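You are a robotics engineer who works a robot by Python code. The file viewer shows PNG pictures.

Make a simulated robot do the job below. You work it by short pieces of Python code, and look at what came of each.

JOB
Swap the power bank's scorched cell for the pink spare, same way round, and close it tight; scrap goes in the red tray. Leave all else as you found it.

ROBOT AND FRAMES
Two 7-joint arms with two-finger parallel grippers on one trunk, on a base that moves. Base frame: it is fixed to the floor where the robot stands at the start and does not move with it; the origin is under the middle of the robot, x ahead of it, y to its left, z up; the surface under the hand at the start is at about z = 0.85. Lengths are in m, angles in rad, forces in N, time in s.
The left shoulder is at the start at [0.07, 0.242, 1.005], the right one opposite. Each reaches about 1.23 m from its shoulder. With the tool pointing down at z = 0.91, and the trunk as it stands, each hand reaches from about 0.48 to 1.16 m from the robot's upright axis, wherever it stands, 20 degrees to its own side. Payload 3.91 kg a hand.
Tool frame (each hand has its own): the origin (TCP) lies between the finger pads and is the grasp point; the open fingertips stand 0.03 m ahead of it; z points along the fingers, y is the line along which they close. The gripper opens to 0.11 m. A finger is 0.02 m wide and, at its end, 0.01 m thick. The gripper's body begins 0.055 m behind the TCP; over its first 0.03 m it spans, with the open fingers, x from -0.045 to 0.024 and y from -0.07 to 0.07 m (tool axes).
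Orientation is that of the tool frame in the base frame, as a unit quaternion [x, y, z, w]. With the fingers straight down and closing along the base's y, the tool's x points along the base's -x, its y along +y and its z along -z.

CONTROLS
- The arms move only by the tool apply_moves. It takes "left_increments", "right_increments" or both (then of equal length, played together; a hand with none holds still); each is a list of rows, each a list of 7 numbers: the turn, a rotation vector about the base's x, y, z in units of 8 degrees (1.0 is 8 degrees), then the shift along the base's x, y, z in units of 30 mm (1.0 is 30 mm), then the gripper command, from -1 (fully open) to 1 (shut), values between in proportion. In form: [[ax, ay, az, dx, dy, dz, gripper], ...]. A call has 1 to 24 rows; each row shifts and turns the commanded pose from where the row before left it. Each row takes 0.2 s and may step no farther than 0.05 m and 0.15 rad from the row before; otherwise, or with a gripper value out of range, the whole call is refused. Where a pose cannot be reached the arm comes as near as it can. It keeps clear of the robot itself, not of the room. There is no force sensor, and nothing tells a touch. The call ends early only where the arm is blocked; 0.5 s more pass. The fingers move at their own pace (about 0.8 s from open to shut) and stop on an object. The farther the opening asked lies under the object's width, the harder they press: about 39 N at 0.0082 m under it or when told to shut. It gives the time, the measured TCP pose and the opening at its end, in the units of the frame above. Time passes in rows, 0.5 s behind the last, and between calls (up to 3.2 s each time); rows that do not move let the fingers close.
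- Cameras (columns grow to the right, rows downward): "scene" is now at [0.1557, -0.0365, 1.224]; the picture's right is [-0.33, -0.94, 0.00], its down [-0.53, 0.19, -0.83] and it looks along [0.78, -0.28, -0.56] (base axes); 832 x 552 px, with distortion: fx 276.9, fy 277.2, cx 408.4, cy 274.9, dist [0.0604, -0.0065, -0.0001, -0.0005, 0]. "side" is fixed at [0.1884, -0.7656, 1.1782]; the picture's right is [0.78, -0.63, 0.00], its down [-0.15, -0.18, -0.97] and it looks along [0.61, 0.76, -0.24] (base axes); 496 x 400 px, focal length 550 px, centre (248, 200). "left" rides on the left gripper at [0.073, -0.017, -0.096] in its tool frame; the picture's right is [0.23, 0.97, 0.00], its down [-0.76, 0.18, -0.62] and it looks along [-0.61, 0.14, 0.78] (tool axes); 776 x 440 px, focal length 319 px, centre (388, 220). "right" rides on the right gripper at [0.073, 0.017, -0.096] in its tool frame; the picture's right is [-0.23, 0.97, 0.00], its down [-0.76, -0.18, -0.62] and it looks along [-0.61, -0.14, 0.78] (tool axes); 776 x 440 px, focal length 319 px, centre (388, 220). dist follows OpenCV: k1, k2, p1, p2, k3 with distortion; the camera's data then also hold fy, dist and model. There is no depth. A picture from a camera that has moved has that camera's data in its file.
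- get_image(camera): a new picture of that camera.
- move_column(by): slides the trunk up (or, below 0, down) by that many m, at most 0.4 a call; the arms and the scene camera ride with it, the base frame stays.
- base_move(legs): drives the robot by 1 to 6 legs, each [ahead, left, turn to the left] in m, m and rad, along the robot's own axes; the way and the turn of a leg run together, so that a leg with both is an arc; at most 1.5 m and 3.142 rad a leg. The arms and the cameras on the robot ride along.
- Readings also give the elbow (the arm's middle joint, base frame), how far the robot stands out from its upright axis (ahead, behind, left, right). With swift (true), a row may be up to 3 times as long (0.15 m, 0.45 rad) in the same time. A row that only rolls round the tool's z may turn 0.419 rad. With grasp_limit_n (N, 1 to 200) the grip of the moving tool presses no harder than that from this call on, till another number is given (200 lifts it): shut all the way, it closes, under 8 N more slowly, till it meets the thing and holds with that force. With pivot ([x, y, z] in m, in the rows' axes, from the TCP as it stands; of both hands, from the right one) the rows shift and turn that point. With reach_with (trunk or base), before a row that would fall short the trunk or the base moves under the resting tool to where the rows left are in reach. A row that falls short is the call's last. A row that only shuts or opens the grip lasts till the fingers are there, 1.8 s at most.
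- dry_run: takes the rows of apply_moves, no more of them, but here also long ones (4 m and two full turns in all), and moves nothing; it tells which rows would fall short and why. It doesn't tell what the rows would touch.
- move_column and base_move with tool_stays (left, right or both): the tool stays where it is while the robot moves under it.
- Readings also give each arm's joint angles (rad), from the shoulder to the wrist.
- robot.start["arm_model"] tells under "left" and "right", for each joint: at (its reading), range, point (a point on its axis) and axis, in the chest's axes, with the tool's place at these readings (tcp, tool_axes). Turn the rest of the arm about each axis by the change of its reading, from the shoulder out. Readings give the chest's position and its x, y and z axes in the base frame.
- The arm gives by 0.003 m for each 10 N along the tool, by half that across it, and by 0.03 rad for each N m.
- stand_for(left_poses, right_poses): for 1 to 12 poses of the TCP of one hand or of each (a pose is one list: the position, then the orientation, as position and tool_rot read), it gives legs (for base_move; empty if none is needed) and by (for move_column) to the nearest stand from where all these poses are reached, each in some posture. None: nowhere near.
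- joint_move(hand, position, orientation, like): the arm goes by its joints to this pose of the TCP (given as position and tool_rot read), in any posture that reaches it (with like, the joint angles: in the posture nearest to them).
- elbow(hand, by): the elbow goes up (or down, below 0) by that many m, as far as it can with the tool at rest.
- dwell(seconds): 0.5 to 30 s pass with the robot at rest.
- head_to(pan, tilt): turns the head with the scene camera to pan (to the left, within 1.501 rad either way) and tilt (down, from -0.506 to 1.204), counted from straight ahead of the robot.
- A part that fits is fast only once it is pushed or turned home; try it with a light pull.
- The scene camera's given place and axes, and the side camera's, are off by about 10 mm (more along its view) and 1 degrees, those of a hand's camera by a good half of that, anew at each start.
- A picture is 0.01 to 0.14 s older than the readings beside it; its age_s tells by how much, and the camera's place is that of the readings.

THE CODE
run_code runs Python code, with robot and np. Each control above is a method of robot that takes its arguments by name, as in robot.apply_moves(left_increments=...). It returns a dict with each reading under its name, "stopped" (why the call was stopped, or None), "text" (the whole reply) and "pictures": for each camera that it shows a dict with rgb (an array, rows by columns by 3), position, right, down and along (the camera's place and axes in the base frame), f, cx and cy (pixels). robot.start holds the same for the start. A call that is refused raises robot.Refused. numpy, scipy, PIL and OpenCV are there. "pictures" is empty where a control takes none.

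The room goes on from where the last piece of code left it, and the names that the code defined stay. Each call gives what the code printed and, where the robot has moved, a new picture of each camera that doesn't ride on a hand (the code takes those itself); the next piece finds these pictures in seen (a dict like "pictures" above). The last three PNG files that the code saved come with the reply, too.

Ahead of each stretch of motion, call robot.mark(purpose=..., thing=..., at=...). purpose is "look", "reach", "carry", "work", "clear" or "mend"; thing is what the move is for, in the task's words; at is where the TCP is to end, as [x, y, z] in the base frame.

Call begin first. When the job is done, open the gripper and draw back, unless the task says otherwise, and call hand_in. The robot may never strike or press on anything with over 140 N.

Request:
begin()

```text
The code runs in /workdir/runs/start0.
t: 0.0
left_position: [0.7515, 0.095, 1.0756]
left_tool_rot: [0.0, 1.0, 0.001, 0.0]
left_width: 0.1101
left_joint angles: [1.641, 0.562, -1.147, 1.717, -1.442, 2.012, -1.944]
left_elbow: [0.5469, 0.5021, 1.0553]
right_position: [0.6197, -0.4554, 1.0674]
right_tool_rot: [0.0, 1.0, 0.001, 0.001]
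right_width: 0.1101
right_joint angles: [-0.206, 2.159, 0.372, 1.979, 2.142, -1.445, 0.546]
right_elbow: [0.1687, -0.6876, 1.3046]
trunk travel left (down, up): [-0.45, 0.49]
robot x, y, heading: [-0.003, -0.0007, 0.002]
stands out: [0.811, 0.27, 0.594, 0.788]
chest position: [0.0086, -0.0025, 1.0037]
chest axes: [[1.0, 0.0, -0.0085], [0.0, 1.0, 0.0021], [0.0085, -0.0021, 1.0]]
head pan, tilt: [-0.342, 0.59]
at 0 s; pictures: scene, side
```

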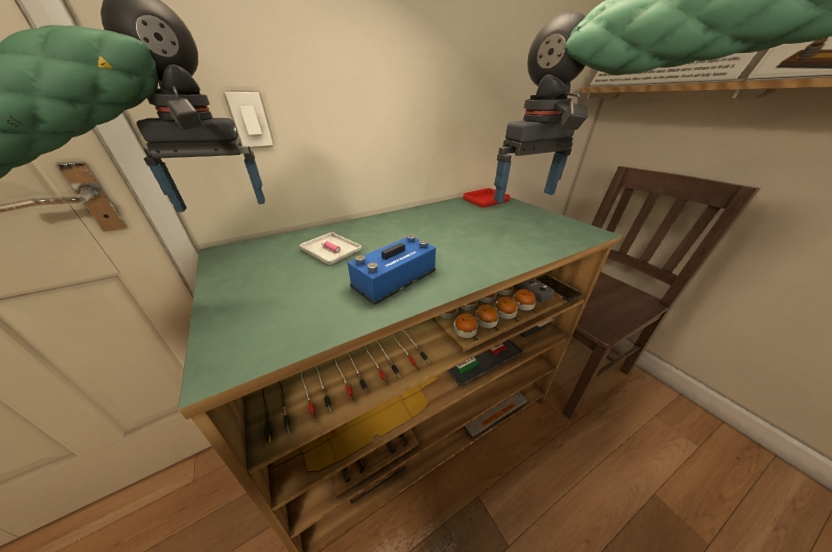

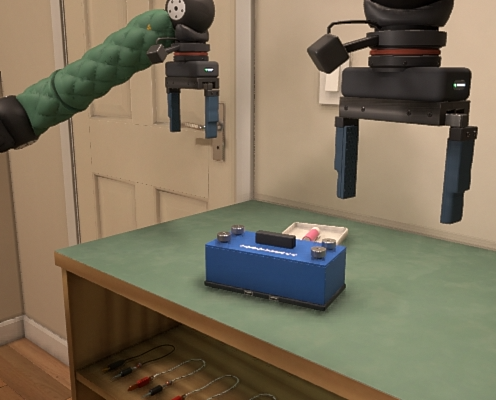

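```python
import numpy as np, cv2, os
from PIL import Image
print(robot.start.keys())
print(robot.start['text'])
pics={}
for c in ['scene','side','left','right']:
    r=robot.get_image(camera=c)
    p=r['pictures'][c]; pics[c]=p
    print(c,{k:v for k,v in p.items() if k!='rgb'})
def save(p,name,box=None,s=1):
    im=Image.fromarray(p['rgb'] if isinstance(p,dict) else p)
    if box: im=im.crop(box)
    if s!=1: im=im.resize((int(im.width*s),int(im.height*s)),Image.LANCZOS)
    im.save(name)
save(pics['left'],'l.png',s=1.5);save(pics['right'],'r.png',s=1.5)
save(pics['scene'],'s.png',(280,170,530,320),5)
print(robot.start['arm_model'])
```

```text
dict_keys(['stopped', 'text', 't', 'left_position', 'left_tool_rot', 'left_width', 'left_joint angles', 'left_elbow', 'right_position', 'right_tool_rot', 'right_width', 'right_joint angles', 'right_elbow', 'trunk travel left (down, up)', 'robot x, y, heading', 'stands out', 'chest position', 'chest axes', 'head pan, tilt', 'pictures', 'arm_model'])
t: 0.0
left_position: [0.7515, 0.095, 1.0756]
left_tool_rot: [0.0, 1.0, 0.001, 0.0]
left_width: 0.1101
left_joint angles: [1.641, 0.562, -1.147, 1.717, -1.442, 2.012, -1.944]
left_elbow: [0.5469, 0.5021, 1.0553]
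right_position: [0.6197, -0.4554, 1.0674]
right_tool_rot: [0.0, 1.0, 0.001, 0.001]
right_width: 0.1101
right_joint angles: [-0.206, 2.159, 0.372, 1.979, 2.142, -1.445, 0.546]
right_elbow: [0.1687, -0.6876, 1.3046]
trunk travel left (down, up): [-0.45, 0.49]
robot x, y, heading: [-0.003, -0.0007, 0.002]
stands out: [0.811, 0.27, 0.594, 0.788]
chest position: [0.0086, -0.0025, 1.0037]
chest axes: [[1.0, 0.0, -0.0085], [0.0, 1.0, 0.0021], [0.0085, -0.0021, 1.0]]
head pan, tilt: [-0.342, 0.59]
scene {'position': array([ 0.1557, -0.0365,  1.224 ]), 'right': array([-3.347e-01, -9.423e-01,  8.000e-04]), 'down': array([-0.5317,  0.1881, -0.8258]), 'along': array([ 0.778 , -0.2768, -0.564 ]), 'f': 276.9, 'cx': 408.4, 'cy': 274.9, 'fy': 277.2, 'dist': array([ 0.0604, -0.0065, -0.0001, -0.0005,  0.    ]), 'model': 'radial', 'age_s': 0.047}
side {'position': array([ 0.1884, -0.7656,  1.1782]), 'right': array([ 0.7774, -0.629 ,  0.    ]), 'down': array([-0.1481, -0.1831, -0.9719]), 'along': array([ 0.6113,  0.7556, -0.2355]), 'f': 549.5, 'cx': 248.0, 'cy': 200.0, 'age_s': 0.026}
left {'position': array([0.6788, 0.0771, 1.1705]), 'right': array([-2.284e-01,  9.735e-01,  7.000e-04]), 'down': array([0.7618, 0.1783, 0.6227]), 'along': array([ 0.6062,  0.1427, -0.7825]), 'f': 319.0, 'cx': 388.0, 'cy': 220.0, 'age_s': 0.05}
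right {'position': array([ 0.5465, -0.4385,  1.1613]), 'right': array([0.2279, 0.9736, 0.0011]), 'down': array([ 0.7617, -0.179 ,  0.6227]), 'along': array([ 0.6065, -0.1412, -0.7824]), 'f': 319.0, 'cx': 388.0, 'cy': 220.0, 'age_s': 0.021}
{'left': {'at': [1.64043, 0.56165, -1.1472, 1.71793, -1.44147, 2.01219, -1.94499], 'range': [[-1.15192, 2.96706], [-0.40143, 2.56563], [-2.56563, 2.56563], [0.03491, 2.51327], [-2.86234, 2.86234], [-2.00713, 2.00713], [-3.00197, 3.00197]], 'point': [[0.0615, 0.158, 0.0009], [0.0615, 0.2446, 0.0007], [0.1984, 0.331, 0.0113], [0.5346, 0.5041, 0.0525], [0.6197, 0.3852, 0.1268], [0.7295, 0.0999, 0.2745], [0.7304, 0.0998, 0.2195]], 'axis': [[0.0, -1.0, 0.0021], [-0.078, 0.0021, 0.9969], [-0.8438, -0.5327, -0.0649], [0.2894, -0.3498, -0.891], [-0.3234, 0.8404, -0.4349], [0.9307, 0.3655, 0.0141], [-0.0163, 0.0029, 0.9999]], 'slides': [False, False, False, False, False, False, False], 'tcp': [0.7326, 0.0994, 0.0845], 'tool_axes': [[-0.9999, 0.0, -0.0163], [0.0, 1.0, -0.0029], [0.0163, -0.0029, -0.9999]]}, 'right': {'at': [-0.20647, 2.15932, 0.37158, 1.9792, 2.14082, -1.44461, 0.54699], 'range': [[-1.15192, 2.96706], [-0.40143, 2.56563], [-2.56563, 2.56563], [0.03491, 2.51327], [-2.86234, 2.86234], [-2.00713, 2.00713], [-3.00197, 3.00197]], 'point': [[0.0615, -0.1537, 0.0016], [0.0615, -0.2404, 0.0018], [0.0792, -0.3751, 0.0904], [0.1566, -0.6821, 0.3013], [0.3104, -0.6251, 0.3034], [0.5988, -0.4503, 0.2648], [0.5997, -0.4505, 0.2098]], 'axis': [[0.0, -1.0, 0.0021], [-0.9805, 0.0004, 0.1966], [0.1092, -0.8306, 0.5461], [-0.2037, 0.519, 0.8301], [0.8496, 0.5151, -0.1136], [0.5195, -0.8544, 0.0116], [0.0165, -0.0035, -0.9999]], 'slides': [False, False, False, False, False, False, False], 'tcp': [0.6019, -0.4509, 0.0749], 'tool_axes': [[-0.9999, 0.0005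, -0.0165], [0.0006, 1.0, -0.0035], [0.0165, -0.0035, -0.9999]]}}
at 0 s; pictures: l.png, r.png, s.png
```

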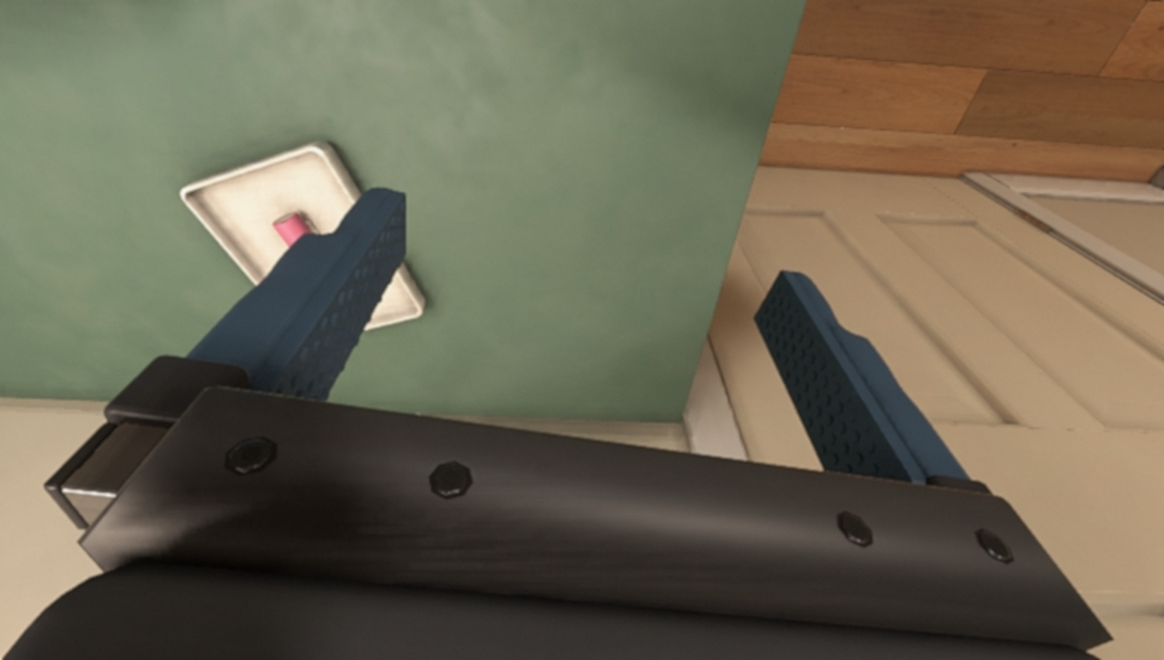

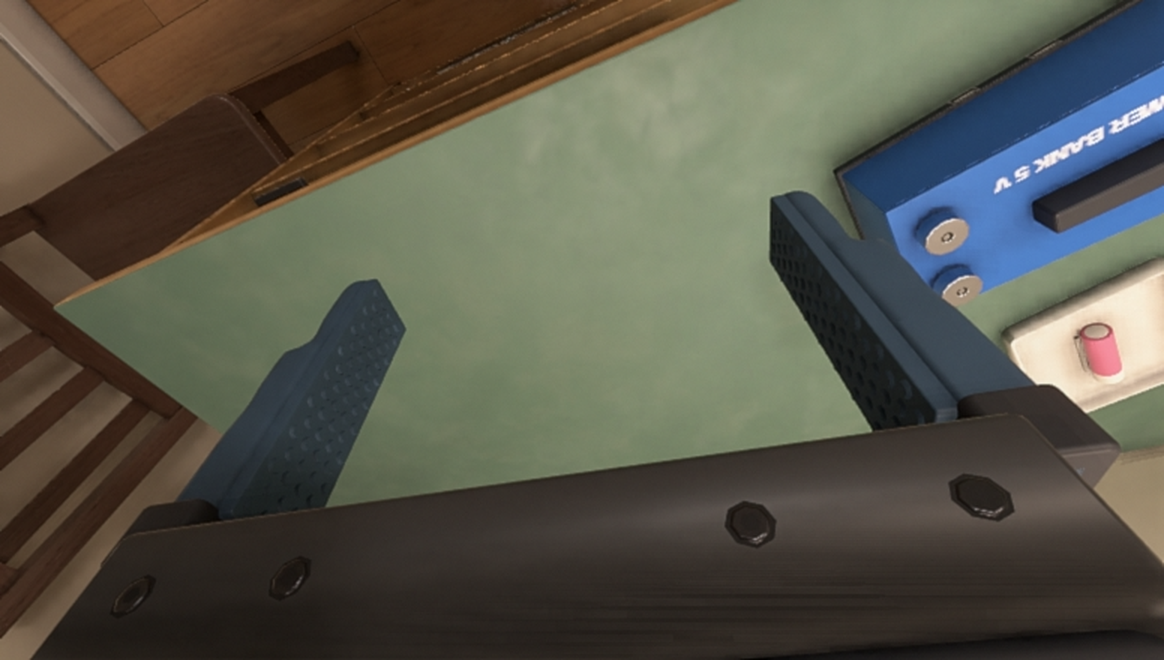

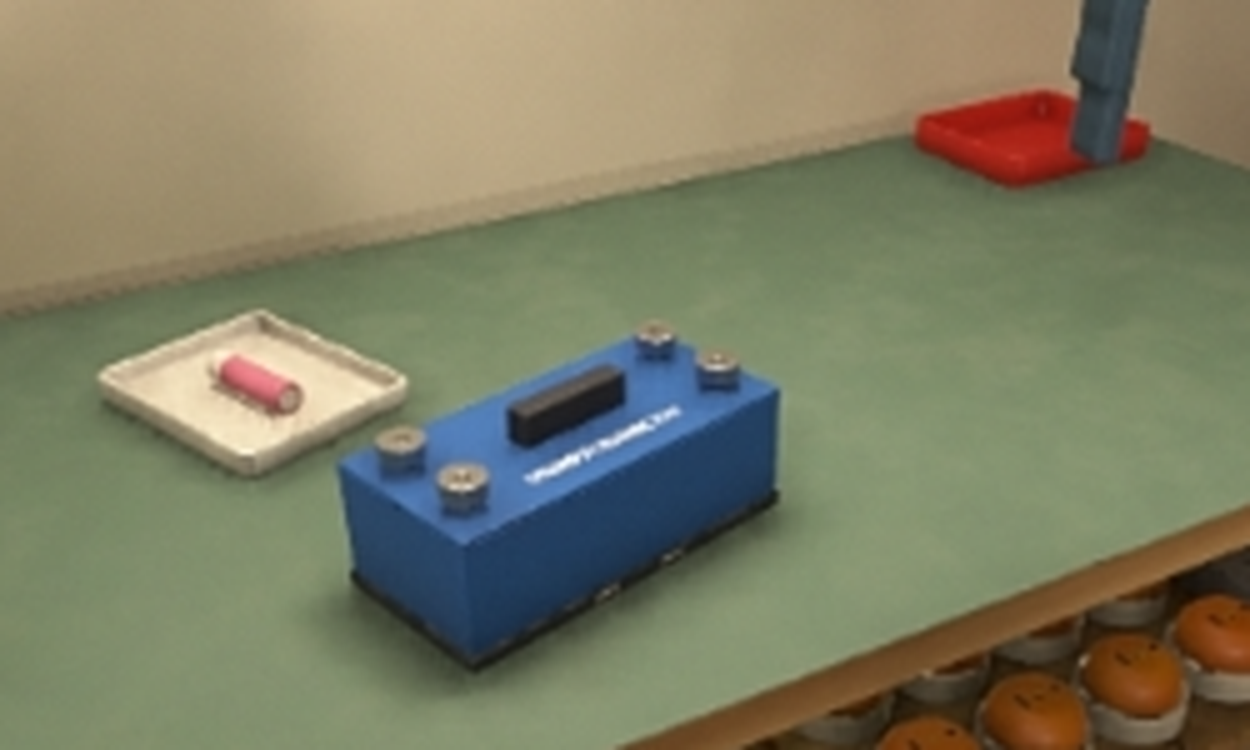

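```python
save(pics['side'],'a.png',(190,205,370,325),7)
save(pics['right'],'b.png',(540,0,776,290),4)
save(pics['scene'],'c.png',(335,225,450,315),10)
```

```text
at 0 s; pictures: a.png, b.png, c.png
```

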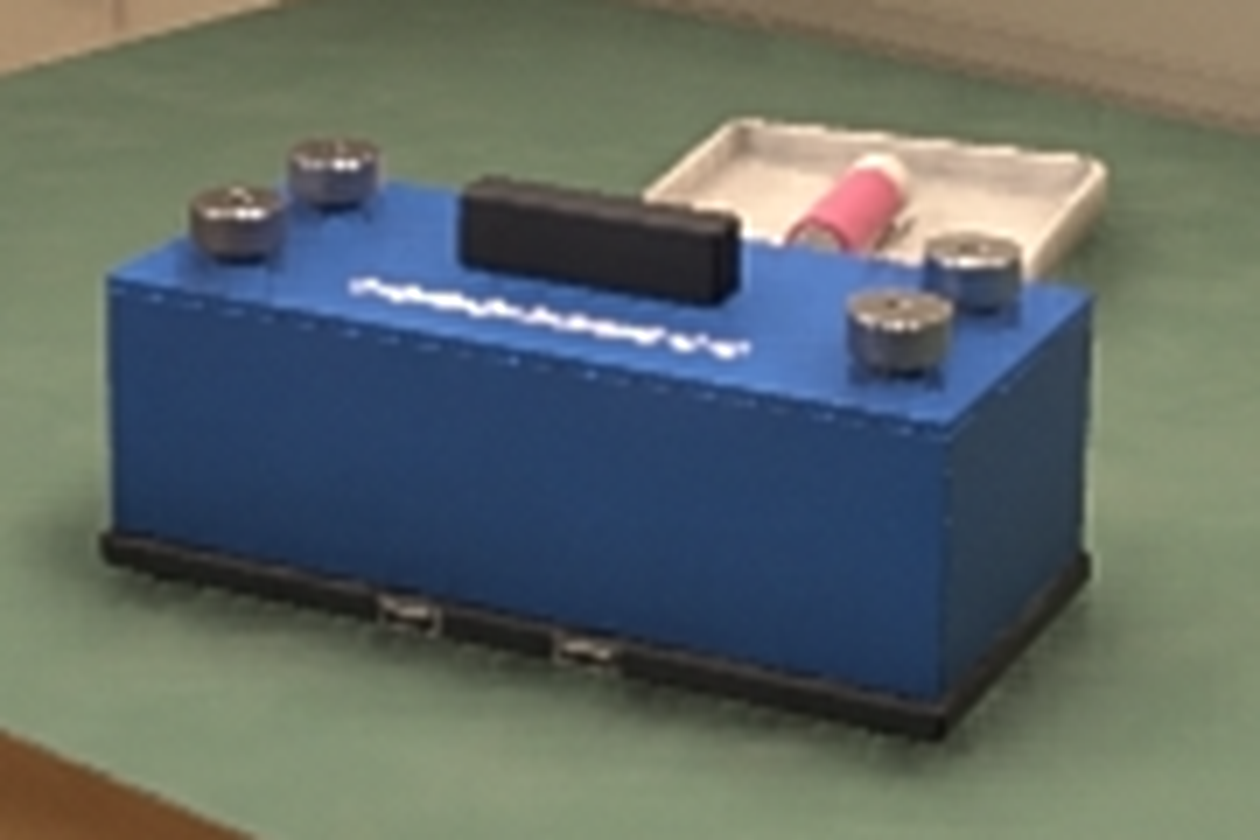

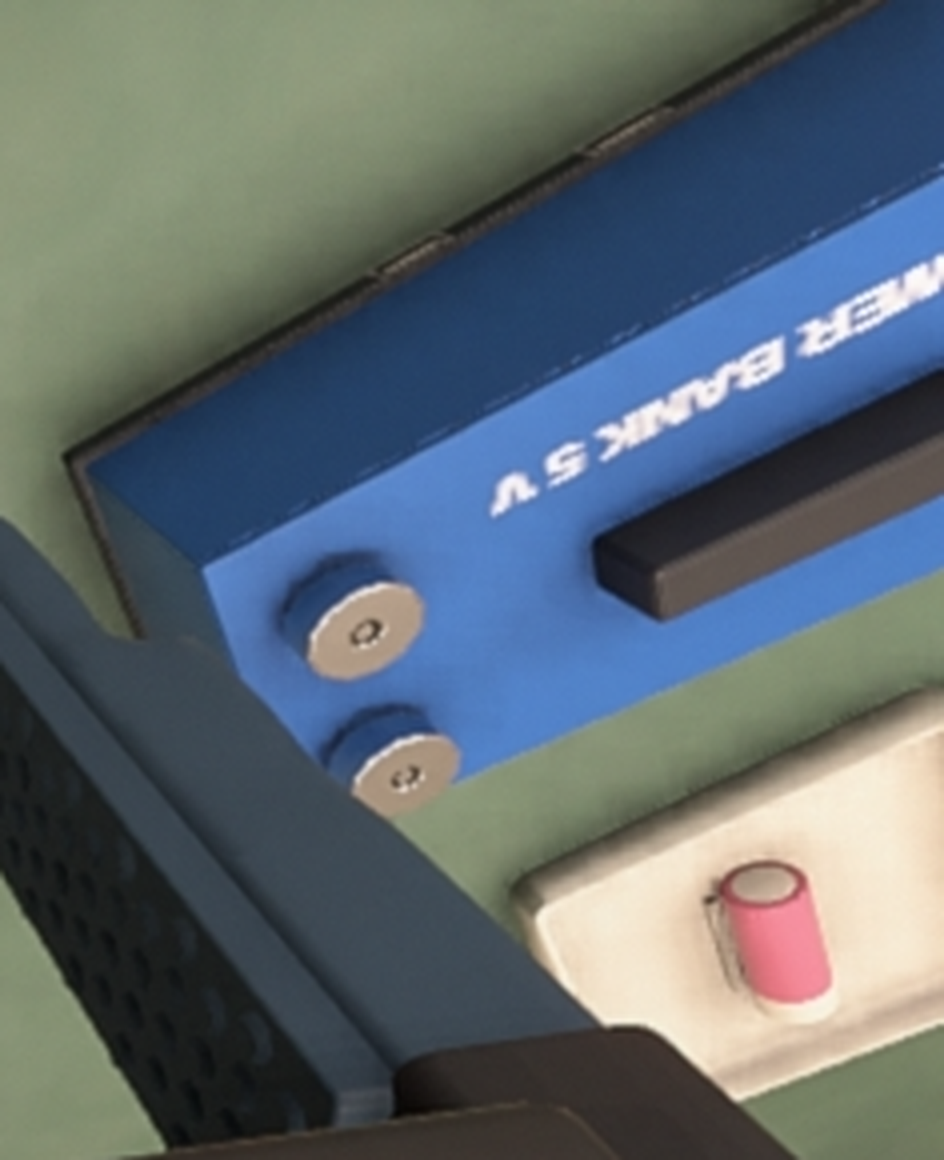

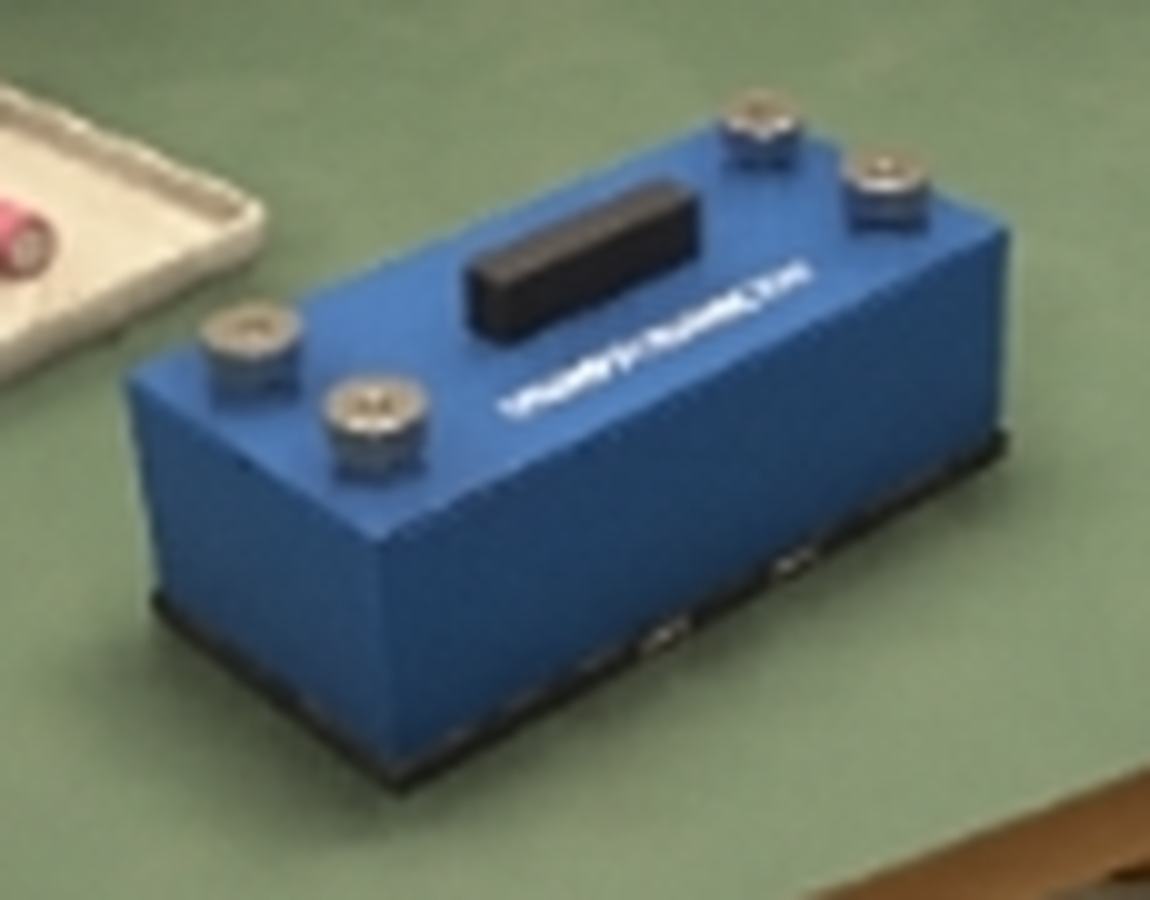

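```python
def ray(p,u,v):
    if 'dist' in p and p.get('dist') is not None:
        K=np.array([[p['f'],0,p['cx']],[0,p.get('fy',p['f']),p['cy']],[0,0,1]])
        x,y=cv2.undistortPoints(np.array([[[u,v]]],float),K,np.array(p['dist']))[0,0]
    else:
        x,y=(u-p['cx'])/p['f'],(v-p['cy'])/p['f']
    d=np.array(p['right'])*x+np.array(p['down'])*y+np.array(p['along'])
    return np.array(p['position']),d/np.linalg.norm(d)
def proj(p,P):
    q=np.array(P)-np.array(p['position'])
    x,y,z=q@np.array(p['right']),q@np.array(p['down']),q@np.array(p['along'])
    x/=z;y/=z
    if p.get('dist') is not None:
        k1,k2,p1,p2,k3=p['dist'];r2=x*x+y*y
        f=1+k1*r2+k2*r2*r2+k3*r2**3
        x,y=x*f+2*p1*x*y+p2*(r2+2*x*x),y*f+p1*(r2+2*y*y)+2*p2*x*y
    return np.array([p['cx']+p['f']*x,p['cy']+p.get('fy',p['f'])*y])
def tri(rays):
    A=np.zeros((3,3));b=np.zeros(3)
    for o,d in rays:
        M=np.eye(3)-np.outer(d,d);A+=M;b+=M@o
    P=np.linalg.solve(A,b)
    return P,[round(float(np.linalg.norm(np.cross(P-o,d))),4) for o,d in rays]
def onz(p,u,v,z):
    o,d=ray(p,u,v);return o+d*(z-o[2])/d[2]
np.set_printoptions(precision=4,suppress=True)
sd=lambda u,v:(190+u/7,205+v/7)
rt=lambda u,v:(540+u/4,v/4)
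sc=lambda u,v:(335+u/10,225+v/10)
obs={
'nut_NL':dict(side=sd(238,203),scene=sc(376,400)),
'nut_FL':dict(side=sd(334,154),scene=sc(252,325)),
'nut_NR':dict(side=sd(900,305),scene=sc(886,168),right=rt(366,632)),
'nut_FR':dict(side=sd(973,248),scene=sc(762,112),right=rt(405,776)),
'top_NL':dict(side=sd(107,278),scene=sc(380,540)),
'top_NR':dict(side=sd(947,427),scene=sc(1008,225),right=rt(203,570)),
'bot_NR':dict(side=sd(942,738),scene=sc(1008,452)),
'bot_NL':dict(side=sd(102,560),scene=sc(400,797)),
'base_NRtop':dict(side=sd(944,712),scene=sc(1008,432),right=rt(66,458)),
'handle_NR':dict(side=sd(722,218),scene=sc(698,193),right=rt(660,572)),
'cell_near':dict(side=sd(818,245),scene=(280+290/5,170+398/5),right=rt(764,884),left=(288/1.5,217/1.5)),
}
for k,o in obs.items():
    P,e=tri([ray(pics[c],*uv) for c,uv in o.items()])
    print(k,P,e)
    if 'right' in o:
        for c in o:
            if c!='right': print('     r+',c,tri([ray(pics['right'],*o['right']),ray(pics[c],*o[c])]))
for uv in [(917,125),(1043,92),(1150,128),(1015,165)]:
    print('red',onz(pics['scene'],280+uv[0]/5,170+uv[1]/5,0.865))
for uv in [(100,378),(260,312),(408,380),(250,458)]:
    print('white',onz(pics['scene'],280+uv[0]/5,170+uv[1]/5,0.862))
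for uv in [(180,406),(199,250),(622,236),(492,194)]:
    print('table',onz(pics['scene'],*uv,0.85))
```

```text
nut_NL [ 0.6486 -0.131   0.9249] [0.0123, 0.0123]
nut_FL [ 0.6888 -0.113   0.9241] [0.0124, 0.0124]
nut_NR [ 0.7097 -0.2707  0.9253] [0.0117, 0.0128, 0.0025]
     r+ side (array([ 0.6991, -0.2843,  0.9432]), [0.0004, 0.0004])
     r+ scene (array([ 0.7128, -0.2701,  0.915 ]), [0.0059, 0.0059])
nut_FR [ 0.7498 -0.2536  0.9247] [0.0116, 0.0131, 0.003]
     r+ side (array([ 0.7363, -0.2687,  0.9431]), [0.0005, 0.0005])
     r+ scene (array([ 0.7538, -0.2531,  0.9145]), [0.0065, 0.0065])
top_NL [ 0.6186 -0.1234  0.9119] [0.0131, 0.0131]
top_NR [ 0.6959 -0.2973  0.9115] [0.0112, 0.0122, 0.0028]
     r+ side (array([ 0.6877, -0.3079,  0.9281]), [0.0005, 0.0005])
     r+ scene (array([ 0.6994, -0.2973,  0.9005]), [0.0054, 0.0054])
bot_NR [ 0.6908 -0.2986  0.8495] [0.0128, 0.0128]
bot_NL [ 0.6153 -0.122   0.8483] [0.014, 0.014]
base_NRtop [ 0.6934 -0.3004  0.8536] [0.0127, 0.0128, 0.0035]
     r+ side (array([ 0.6845, -0.3125,  0.8739]), [0.0003, 0.0003])
     r+ scene (array([ 0.6975, -0.3008,  0.8393]), [0.0042, 0.0042])
handle_NR [ 0.7062 -0.2219  0.9304] [0.0135, 0.014, 0.0016]
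     r+ side (array([ 0.6925, -0.2421,  0.9514]), [0.0005, 0.0005])
     r+ scene (array([ 0.7078, -0.2202,  0.9201]), [0.0063, 0.0063])
cell_near [ 0.8717 -0.0861  0.858 ] [0.013, 0.0175, 0.0059, 0.0047]
     r+ side (array([ 0.8532, -0.1114,  0.8807]), [0.0014, 0.0014])
     r+ scene (array([ 0.8847, -0.0782,  0.8419]), [0.0086, 0.0086])
     r+ left (array([ 0.8715, -0.0906,  0.8604]), [0.0033, 0.0033])
red [ 1.103  -0.6027  0.865 ]
red [ 1.1398 -0.7402  0.865 ]
red [ 1.0326 -0.7665  0.865 ]
red [ 0.9991 -0.6263  0.865 ]
white [0.8854 0.0155 0.862 ]
white [ 0.9408 -0.0754  0.862 ]
white [ 0.8291 -0.1406  0.862 ]
white [ 0.7749 -0.0506  0.862 ]
table [0.4752 0.1831 0.85  ]
table [0.9675 0.265  0.85  ]
table [ 0.6531 -0.8713  0.85  ]
table [ 1.1122 -0.7415  0.85  ]
at 0 s; pictures: none, as the robot has not moved
```

```python
from scipy.spatial.transform import Rotation as Rot
from PIL import ImageDraw
S=robot.start
def pose(r,h): return np.array(r[h+'_position']),Rot.from_quat(r[h+'_tool_rot'])
def fingerpts(w):
    out=[]
    for s in (-1,1):
        for x in (-0.01,0.01):
            for y in (w/2,w/2+0.01):
                out.append([x,s*y,0.03])
    return np.array(out)
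def overlay(p,pts,box,s,name):
    im=Image.fromarray(p['rgb']).crop(box); im=im.resize((int(im.width*s),int(im.height*s)),Image.BICUBIC)
    d=ImageDraw.Draw(im)
    for P in pts:
        u,v=proj(p,P); u=(u-box[0])*s; v=(v-box[1])*s
        d.ellipse([u-3,v-3,u+3,v+3],outline=(255,255,0))
    if name: im.save(name)
    return im
def hcat(ims,name):
    W=sum(i.width for i in ims);H=max(i.height for i in ims)
    o=Image.new('RGB',(W,H));x=0
    for i in ims:o.paste(i,(x,0));x+=i.width
    o.save(name)
tp={}
for h in ('left','right'):
    P,R=pose(S,h); tp[h]=P+R.apply(fingerpts(0.11))
hcat([overlay(pics['right'],tp['right'],(200,160,300,260),7,None),overlay(pics['right'],tp['right'],(490,105,590,205),7,None)],'a.png')
hcat([overlay(pics['left'],tp['left'],(200,105,300,205),7,None),overlay(pics['left'],tp['left'],(480,160,580,260),7,None)],'b.png')
allp=np.vstack([tp['left'],tp['right']])
hcat([overlay(pics['side'],allp,(320,160,490,240),4,None),overlay(pics['side'],allp,(160,100,230,150),8,None)],'c.png')
```

```text
at 0 s; pictures: a.png, b.png, c.png
```

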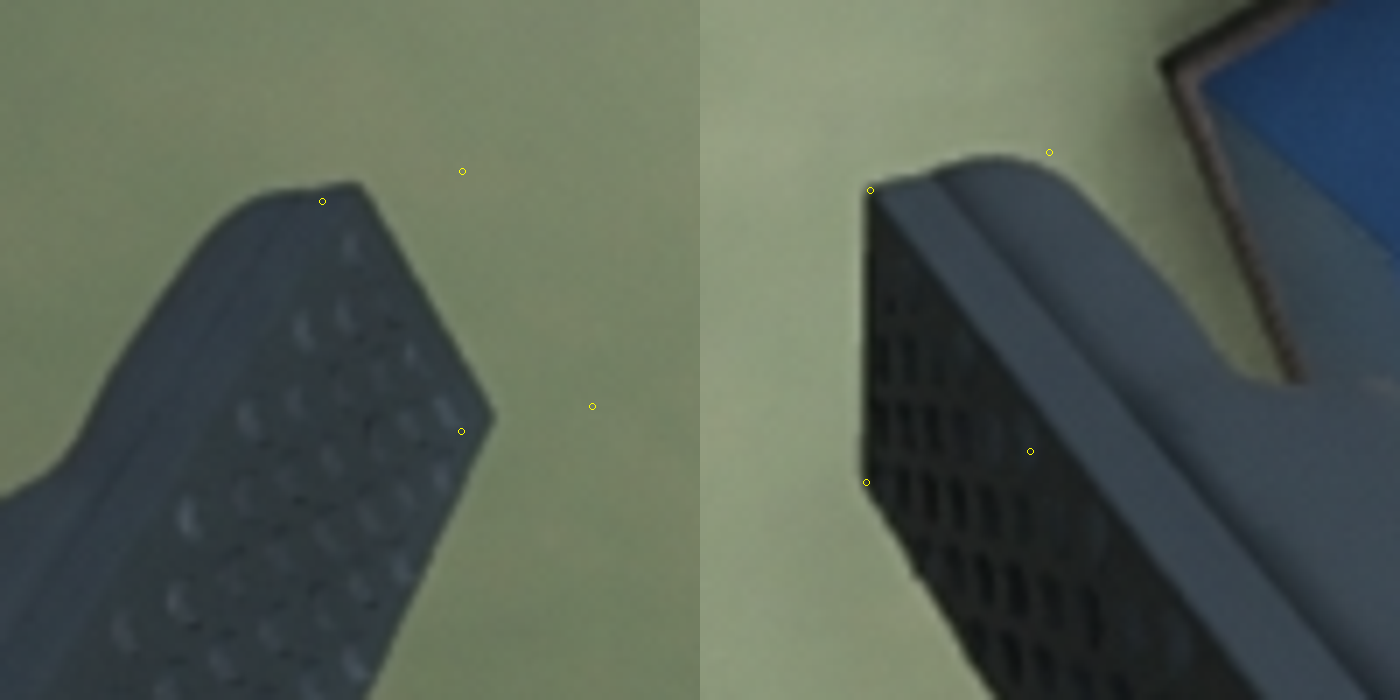

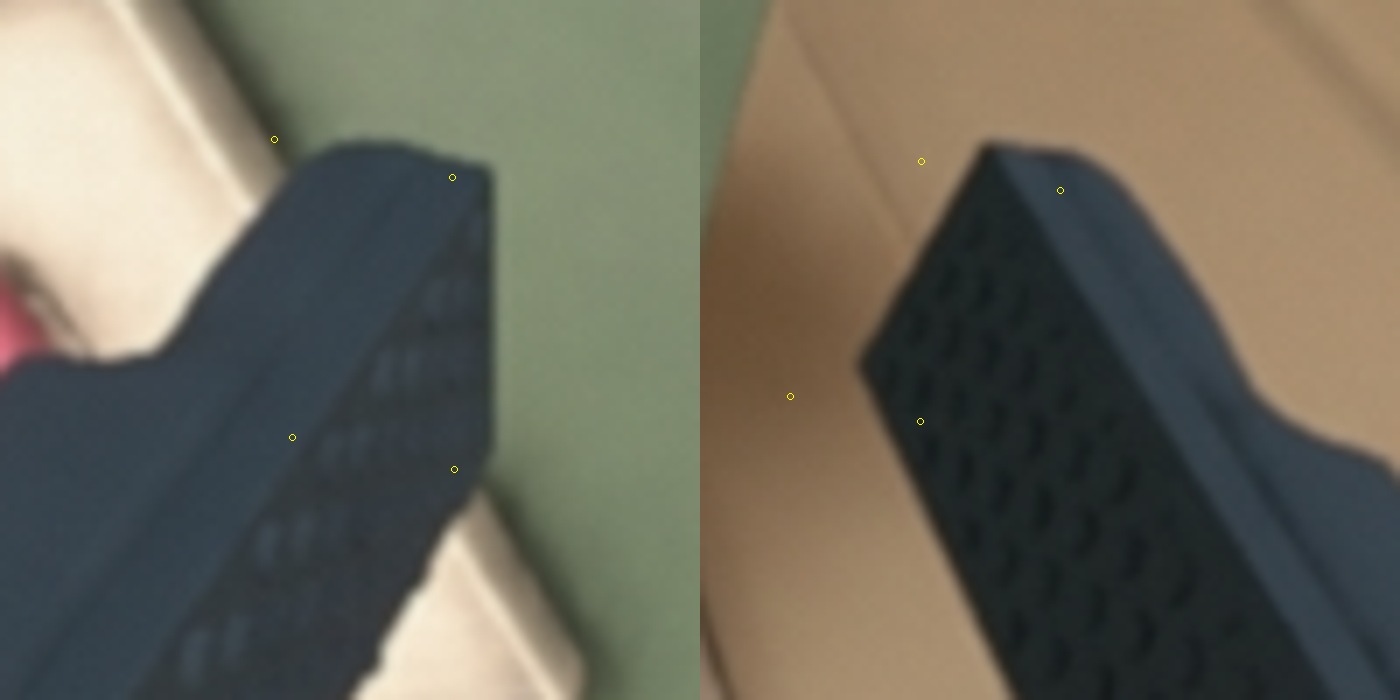

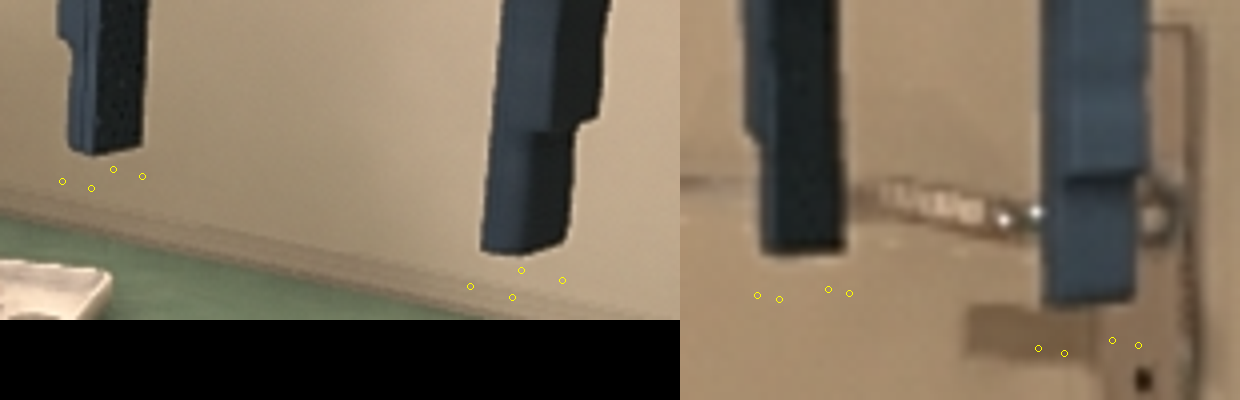

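```python
hcat([overlay(pics['scene'],allp,(165,185,205,225),10,None),overlay(pics['scene'],allp,(240,178,280,218),10,None),overlay(pics['scene'],allp,(480,175,520,215),10,None),overlay(pics['scene'],allp,(530,168,570,208),10,None)],'a.png')
hcat([overlay(pics['side'],allp,(325,175,375,215),14,None),overlay(pics['side'],allp,(430,200,480,240),14,None)],'b.png')
hcat([overlay(pics['left'],[],(110,85,300,235),4,None),overlay(pics['scene'],[],(295,225,370,270),10,None)],'c.png')
```

```text
at 0 s; pictures: a.png, b.png, c.png
```

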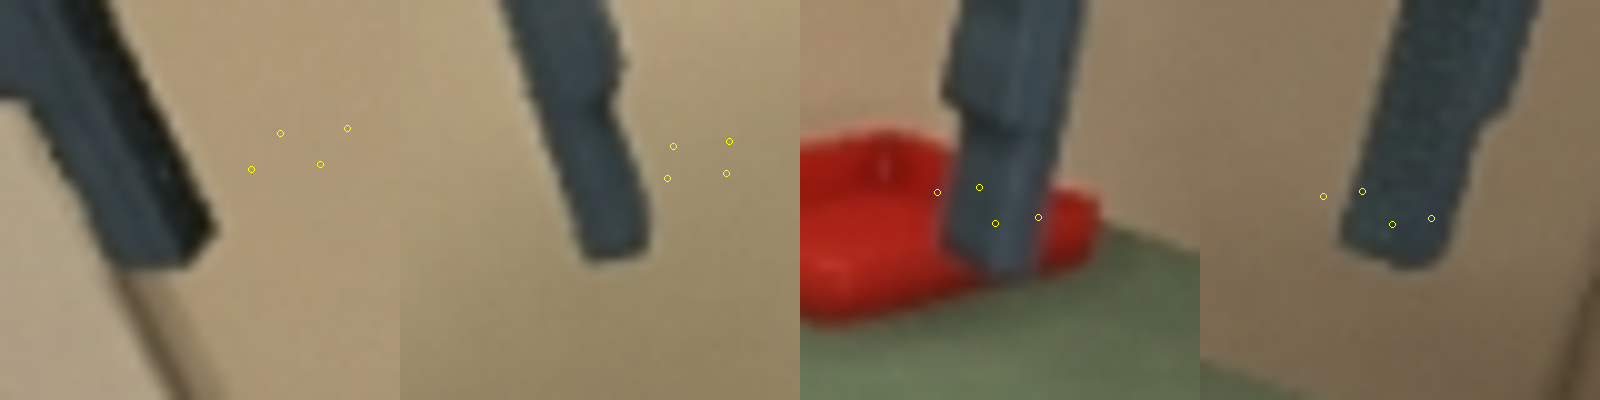

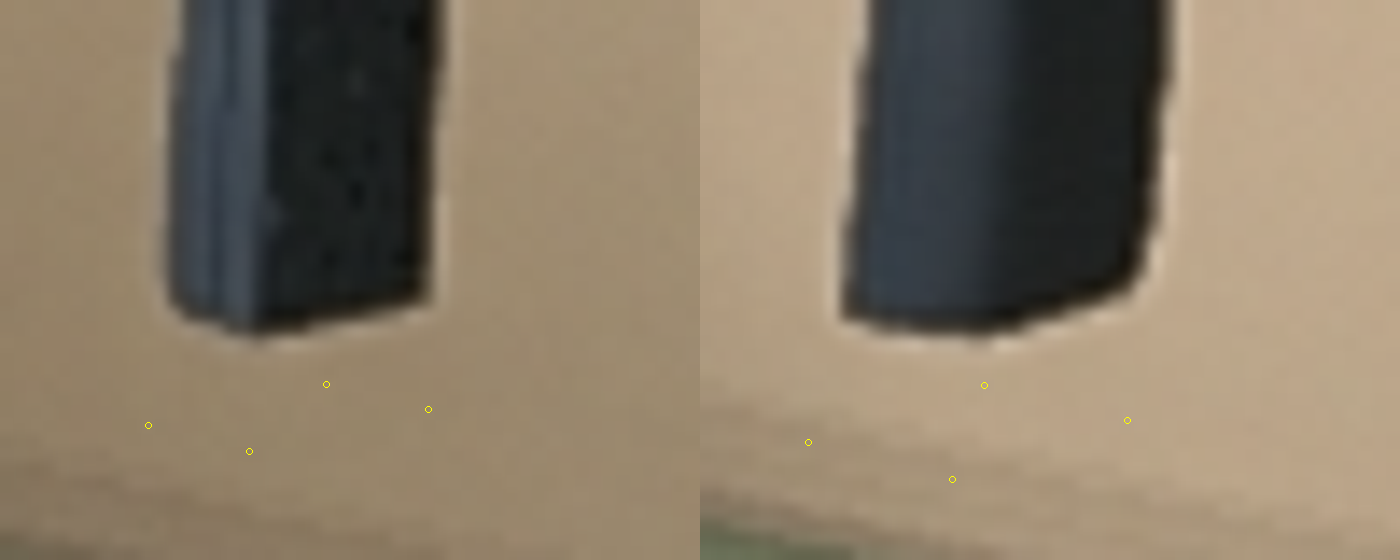

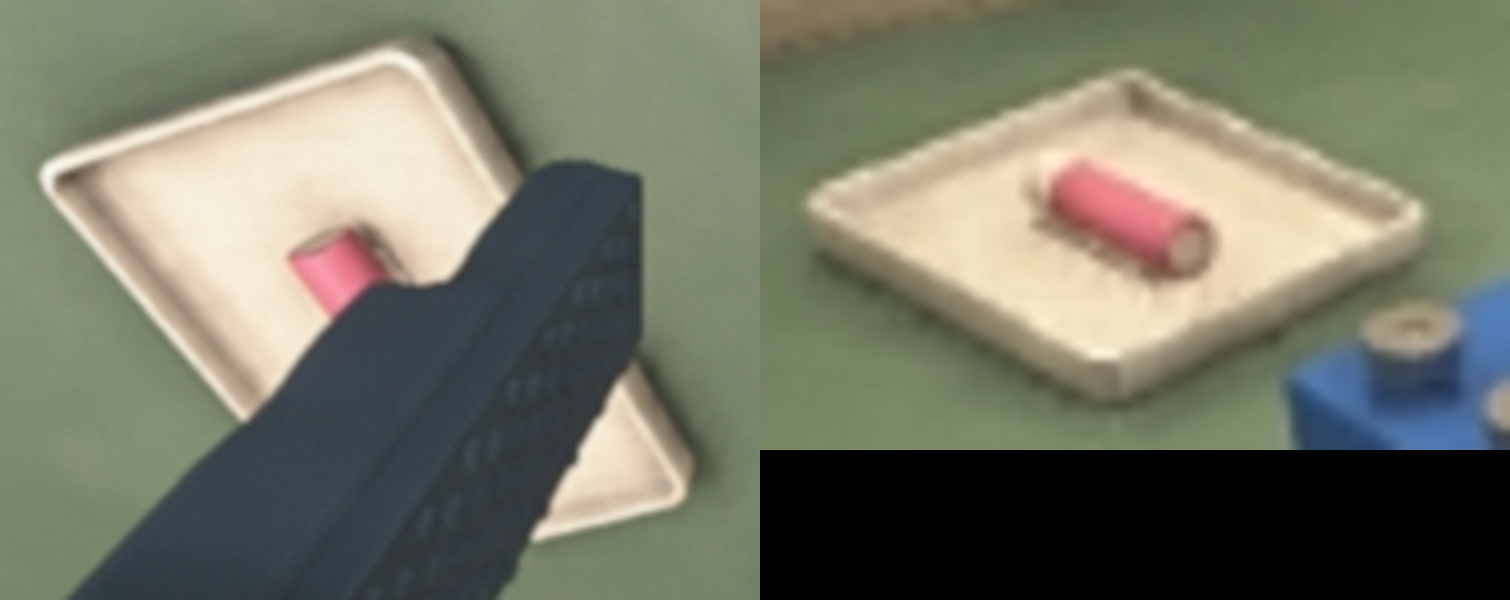

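```python
from scipy.optimize import least_squares
CAMS=['scene','side','left','right']
def corr(p,c,x=None):
    x=CAL[c] if x is None else x
    Rm=np.column_stack([p['right'],p['down'],p['along']])
    U,_,Vt=np.linalg.svd(Rm);Rm=U@Vt
    q=dict(p); q['position']=np.array(p['position'])+Rm@x[:3]
    R2=Rm@Rot.from_rotvec(x[3:6]).as_matrix()
    q['right'],q['down'],q['along']=R2.T
    return q
OBS=[] # (cam, pic, point or name, uv, sigma)
def tpnt(r,h,t): P,R=pose(r,h); return P+R.apply(t)
def add(c,p,pt,uv,s=0.7): OBS.append((c,{k:v for k,v in p.items() if k!='rgb'},pt,np.array(uv,float),s))
cr=lambda u,v,s,o:(o[0]+u/s,o[1]+v/s)
w=0.055
for t,uv in [([.01,-w,.03],cr(358,183,7,(200,160))),([-.01,-w,.03],cr(496,415,7,(200,160))),([.01,w,.03],cr(165,187,7,(490,105))),([-.01,w,.03],cr(162,483,7,(490,105)))]: add('right',pics['right'],tpnt(S,'right',t),uv,0.7)
for t,uv in [([.01,-w,.03],cr(494,166,7,(200,105))),([-.01,-w,.03],cr(494,462,7,(200,105))),([.01,w,.03],cr(288,141,7,(480,160))),([-.01,w,.03],cr(158,367,7,(480,160)))]: add('left',pics['left'],tpnt(S,'left',t),uv,0.7)
for h,t,uv in [('right',[.01,w,.03],cr(258,335,14,(325,175))),('right',[-.01,w,.03],cr(432,298,14,(325,175))),('right',[.01,-w,.03],cr(138,318,14,(430,200))),('left',[.01,w,.03],cr(102,254,8,(160,100))),('left',[-.01,w,.03],cr(167,251,8,(160,100))),('left',[.01,-w,.03],cr(363,303,8,(160,100)))]: add('side',pics['side'],tpnt(S,h,t),uv,0.7)
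for h,t,uv in [('left',[.01,w,.03],cr(188,267,10,(165,185))),('left',[-.01,w,.03],cr(219,230,10,(165,185))),('left',[.01,-w,.03],cr(187,264,10,(240,178))),('right',[.01,w,.03],cr(235,275,10,(480,175))),('right',[-.01,-w,.03],cr(137,243,10,(530,168))),('right',[.01,-w,.03],cr(205,272,10,(530,168)))]: add('scene',pics['scene'],tpnt(S,h,t),uv,0.7)
for k,o in obs.items():
    if k in('cell_near','handle_NR'):continue
    for c,uv in o.items(): add(c,pics[c],k,uv,0.7)
add('side',pics['side'],'top_FR',sd(1095,290));add('scene',pics['scene'],'top_FL',sc(125,375));add('scene',pics['scene'],'bot_FL',sc(152,605));add('side',pics['side'],'bot_FR',sd(1092,575))
add('scene',pics['scene'],'cell_near',cr(1188-760,243,10,(295,225)));add('right',pics['right'],'cell_near',rt(764,884));add('left',pics['left'],'cell_near',cr(322,243,4,(110,85)),1.5);add('side',pics['side'],'cell_near',sd(818,245),1.2)
add('scene',pics['scene'],'w_NR',cr(1420-760,208,10,(295,225)),1);add('left',pics['left'],'w_NR',cr(46,176,4,(110,85)),1);add('right',pics['right'],'w_NR',rt(535,915),1.5)
add('scene',pics['scene'],'w_NL',cr(1108-760,356,10,(295,225)),1);add('left',pics['left'],'w_NL',cr(405,55,4,(110,85)),1)
add('scene',pics['scene'],'w_FL',cr(812-760,200,10,(295,225)),1);add('left',pics['left'],'w_FL',cr(680,495,4,(110,85)),1);add('side',pics['side'],'w_FL',sd(738,122),1)
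# box model: cx,cy,yaw(short axis),z_bot,z_top,z_nut,hl,hw,nl,nw,bl,bw,z_basetop
B0=np.array([0.70,-0.19,0.42,0.85,0.912,0.925,0.095,0.04,0.076,0.022,0.097,0.042,0.856])
def boxpt(b,name):
    kind,c=name.split('_'); sx=-1 if c[0]=='N' else 1; sy=1 if c[1]=='L' else -1
    l,wd,z={'nut':(b[8],b[9],b[5]),'top':(b[6],b[7],b[4]),'bot':(b[10],b[11],b[3]),'base':(b[10],b[11],b[12])}[kind]
    ex=np.array([np.cos(b[2]),np.sin(b[2]),0]);ey=np.array([-ex[1],ex[0],0])
    return np.array([b[0],b[1],z])+ex*sx*wd+ey*sy*l
FREE={'cell_near':[.87,-.09,.86],'w_NR':[.83,-.14,.86],'w_NL':[.77,-.05,.86],'w_FL':[.88,.01,.86]}
def solve(verbose=True):
    global CAL,B,PTS
    names=list(FREE)
    x0=np.concatenate([np.zeros(24),B0]+[FREE[n] for n in names])
    nb=len(B0)
    def unpack(x): return {c:x[6*i:6*i+6] for i,c in enumerate(CAMS)},x[24:24+nb],{n:x[24+nb+3*i:27+nb+3*i] for i,n in enumerate(names)}
    def res(x,raw=False):
        cal,b,pts=unpack(x);r=[]
        for c,p,pt,uv,s in OBS:
            P=pt if not isinstance(pt,str) else (pts[pt] if pt in pts else boxpt(b,pt))
            e=proj(corr(p,c,cal[c]),P)-uv
            r.append(e if raw else e/s)
        if raw:return r
        for c in CAMS:
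            k=1 if c in('scene','side') else .55
            r.append(cal[c][:3]/(0.009*k));r.append(cal[c][3:]/(0.015*k))
        r.append((b-B0)/0.05)
        return np.concatenate(r)
    s=least_squares(res,x0,loss='soft_l1',f_scale=2,x_scale=0.01)
    CAL,B,PTS=unpack(s.x)
    sig=np.sqrt(np.diag(np.linalg.pinv(s.jac.T@s.jac)))
    if verbose:
        for (c,p,pt,uv,sg),e in zip(OBS,res(s.x,True)):
            if np.abs(e).max()>1.2*sg: print(c,pt,e)
    print(CAL);print('B',B);print('sig',sig[24:24+nb]);print(PTS)
    for n in ('NL','FL','NR','FR'):print(n,boxpt(B,'nut_'+n))
solve()
```

```text
right [ 0.6098 -0.5103  1.0373] [-0.1872 -1.1252]
right [ 0.6298 -0.5103  1.0373] [0.5731 1.2194]
right [ 0.6298 -0.4003  1.0375] [-0.4359  1.1461]
left [0.7615 0.1501 1.0457] [-0.5775  1.4672]
{'scene': array([ 0.0022, -0.014 ,  0.0203,  0.0081,  0.0038,  0.0129]), 'side': array([ 0.0003,  0.0068,  0.0037, -0.0029, -0.0006, -0.0007]), 'left': array([-0.0025,  0.0001,  0.002 , -0.0046, -0.0069,  0.009 ]), 'right': array([ 0.0021, -0.0011,  0.0077,  0.002 ,  0.0093, -0.0037])}
B [ 0.6972 -0.1998  0.4081  0.8542  0.9166  0.9298  0.0923  0.0435  0.0737
  0.0209  0.094   0.0459  0.8591]
sig [0.0009 0.0007 0.0053 0.001  0.0008 0.0008 0.0005 0.0007 0.0005 0.0005
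 0.0005 0.0007 0.0013]
{'cell_near': array([ 0.8687, -0.0928,  0.8632]), 'w_NR': array([ 0.8641, -0.1563,  0.8641]), 'w_NL': array([ 0.8132, -0.0653,  0.8641]), 'w_FL': array([ 0.9299, -0.0006,  0.8647])}
NL [ 0.6488 -0.1404  0.9298]
FL [ 0.6871 -0.1239  0.9298]
NR [ 0.7073 -0.2757  0.9298]
FR [ 0.7456 -0.2592  0.9298]
at 0 s; pictures: none, as the robot has not moved
```

```python
R0=Rot.from_quat([0,1,0,0])
def Ry(psi): return Rot.from_rotvec([0,0,psi])*R0
def gcmd(w): return float(np.clip(1-2*w/0.11,-1,1))
U_R=np.deg2rad(8);U_T=0.03
def row(rv,dp,g): return [float(v) for v in list(np.array(rv)/U_R)+list(np.array(dp)/U_T)+[g]]
nut={n:boxpt(B,'nut_'+n) for n in ('NL','FL','NR','FR')}
P,R=pose(S,'right')
for n in nut:
  for psi0 in (-1.9,-2.3,-2.7):
    T=nut[n]+[0,0,0.02]
    rows=[row([0,0,psi0],T-P,0)]+[row([0,0,0.4],[0,0,0],0)]*15
    r=robot.dry_run(right_increments=rows)
    print(n,psi0,r['text'][:600]);print()
print(r.keys())
```

```text
NL -1.9 every row is in reach

NL -2.3 right hand would fall short: row 1, 2 (row 1: joint 2, 7 at its end (1 is at the shoulder); short by 0.035 m and 0.227 rad; another posture of the arm reaches the last pose; with reach_with the robot looks for a place from which the rows are in reach)

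NL -2.7 right hand would fall short: row 1, 2, 3 (row 1: joint 2, 7 at its end (1 is at the shoulder); short by 0.069 m and 0.559 rad; another posture of the arm reaches the last pose; with reach_with the robot looks for a place from which the rows are in reach)

FL -1.9 every row is in reach

FL -2.3 right hand would fall short: row 1, 2 (row 1: joint 2, 7 at its end (1 is at the shoulder); short by 0.039 m and 0.244 rad; another posture of the arm reaches the last pose; with reach_with the robot looks for a place from which the rows are in reach)

FL -2.7 right hand would fall short: row 1, 2, 3 (row 1: joint 2, 7 at its end (1 is at the shoulder); short by 0.075 m and 0.559 rad; another posture of the arm reaches the last pose; with reach_with the robot looks for a place from which the rows are in reach)

NR -1.9 right hand would fall short: row 16 (row 16: joint 1, 7 at its end (1 is at the shoulder); short by 0.001 m and 0.14 rad; another posture of the arm reaches the last pose; with reach_with the robot looks for a place from which the rows are in reach)

NR -2.3 every row is in reach

NR -2.7 right hand would fall short: row 1, 2 (row 1: joint 2, 7 at its end (1 is at the shoulder); short by 0.027 m and 0.314 rad; another posture of the arm reaches the last pose; with reach_with the robot looks for a place from which the rows are in reach)

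FR -1.9 right hand would fall short: row 16 (row 16: joint 1, 7 at its end (1 is at the shoulder); short by 0.001 m and 0.157 rad; another posture of the arm reaches the last pose; with reach_with the robot looks for a place from which the rows are in reach)

FR -2.3 every row is in reach

FR -2.7 right hand would fall short: row 1, 2 (row 1: joint 2, 7 at its end (1 is at the shoulder); short by 0.031 m and 0.314 rad; another posture of the arm reaches the last pose; with reach_with the robot looks for a place from which the rows are in reach)

dict_keys(['stopped', 'text', 'right hand would fall short', 'pictures'])
at 0 s; pictures: scene, side
```

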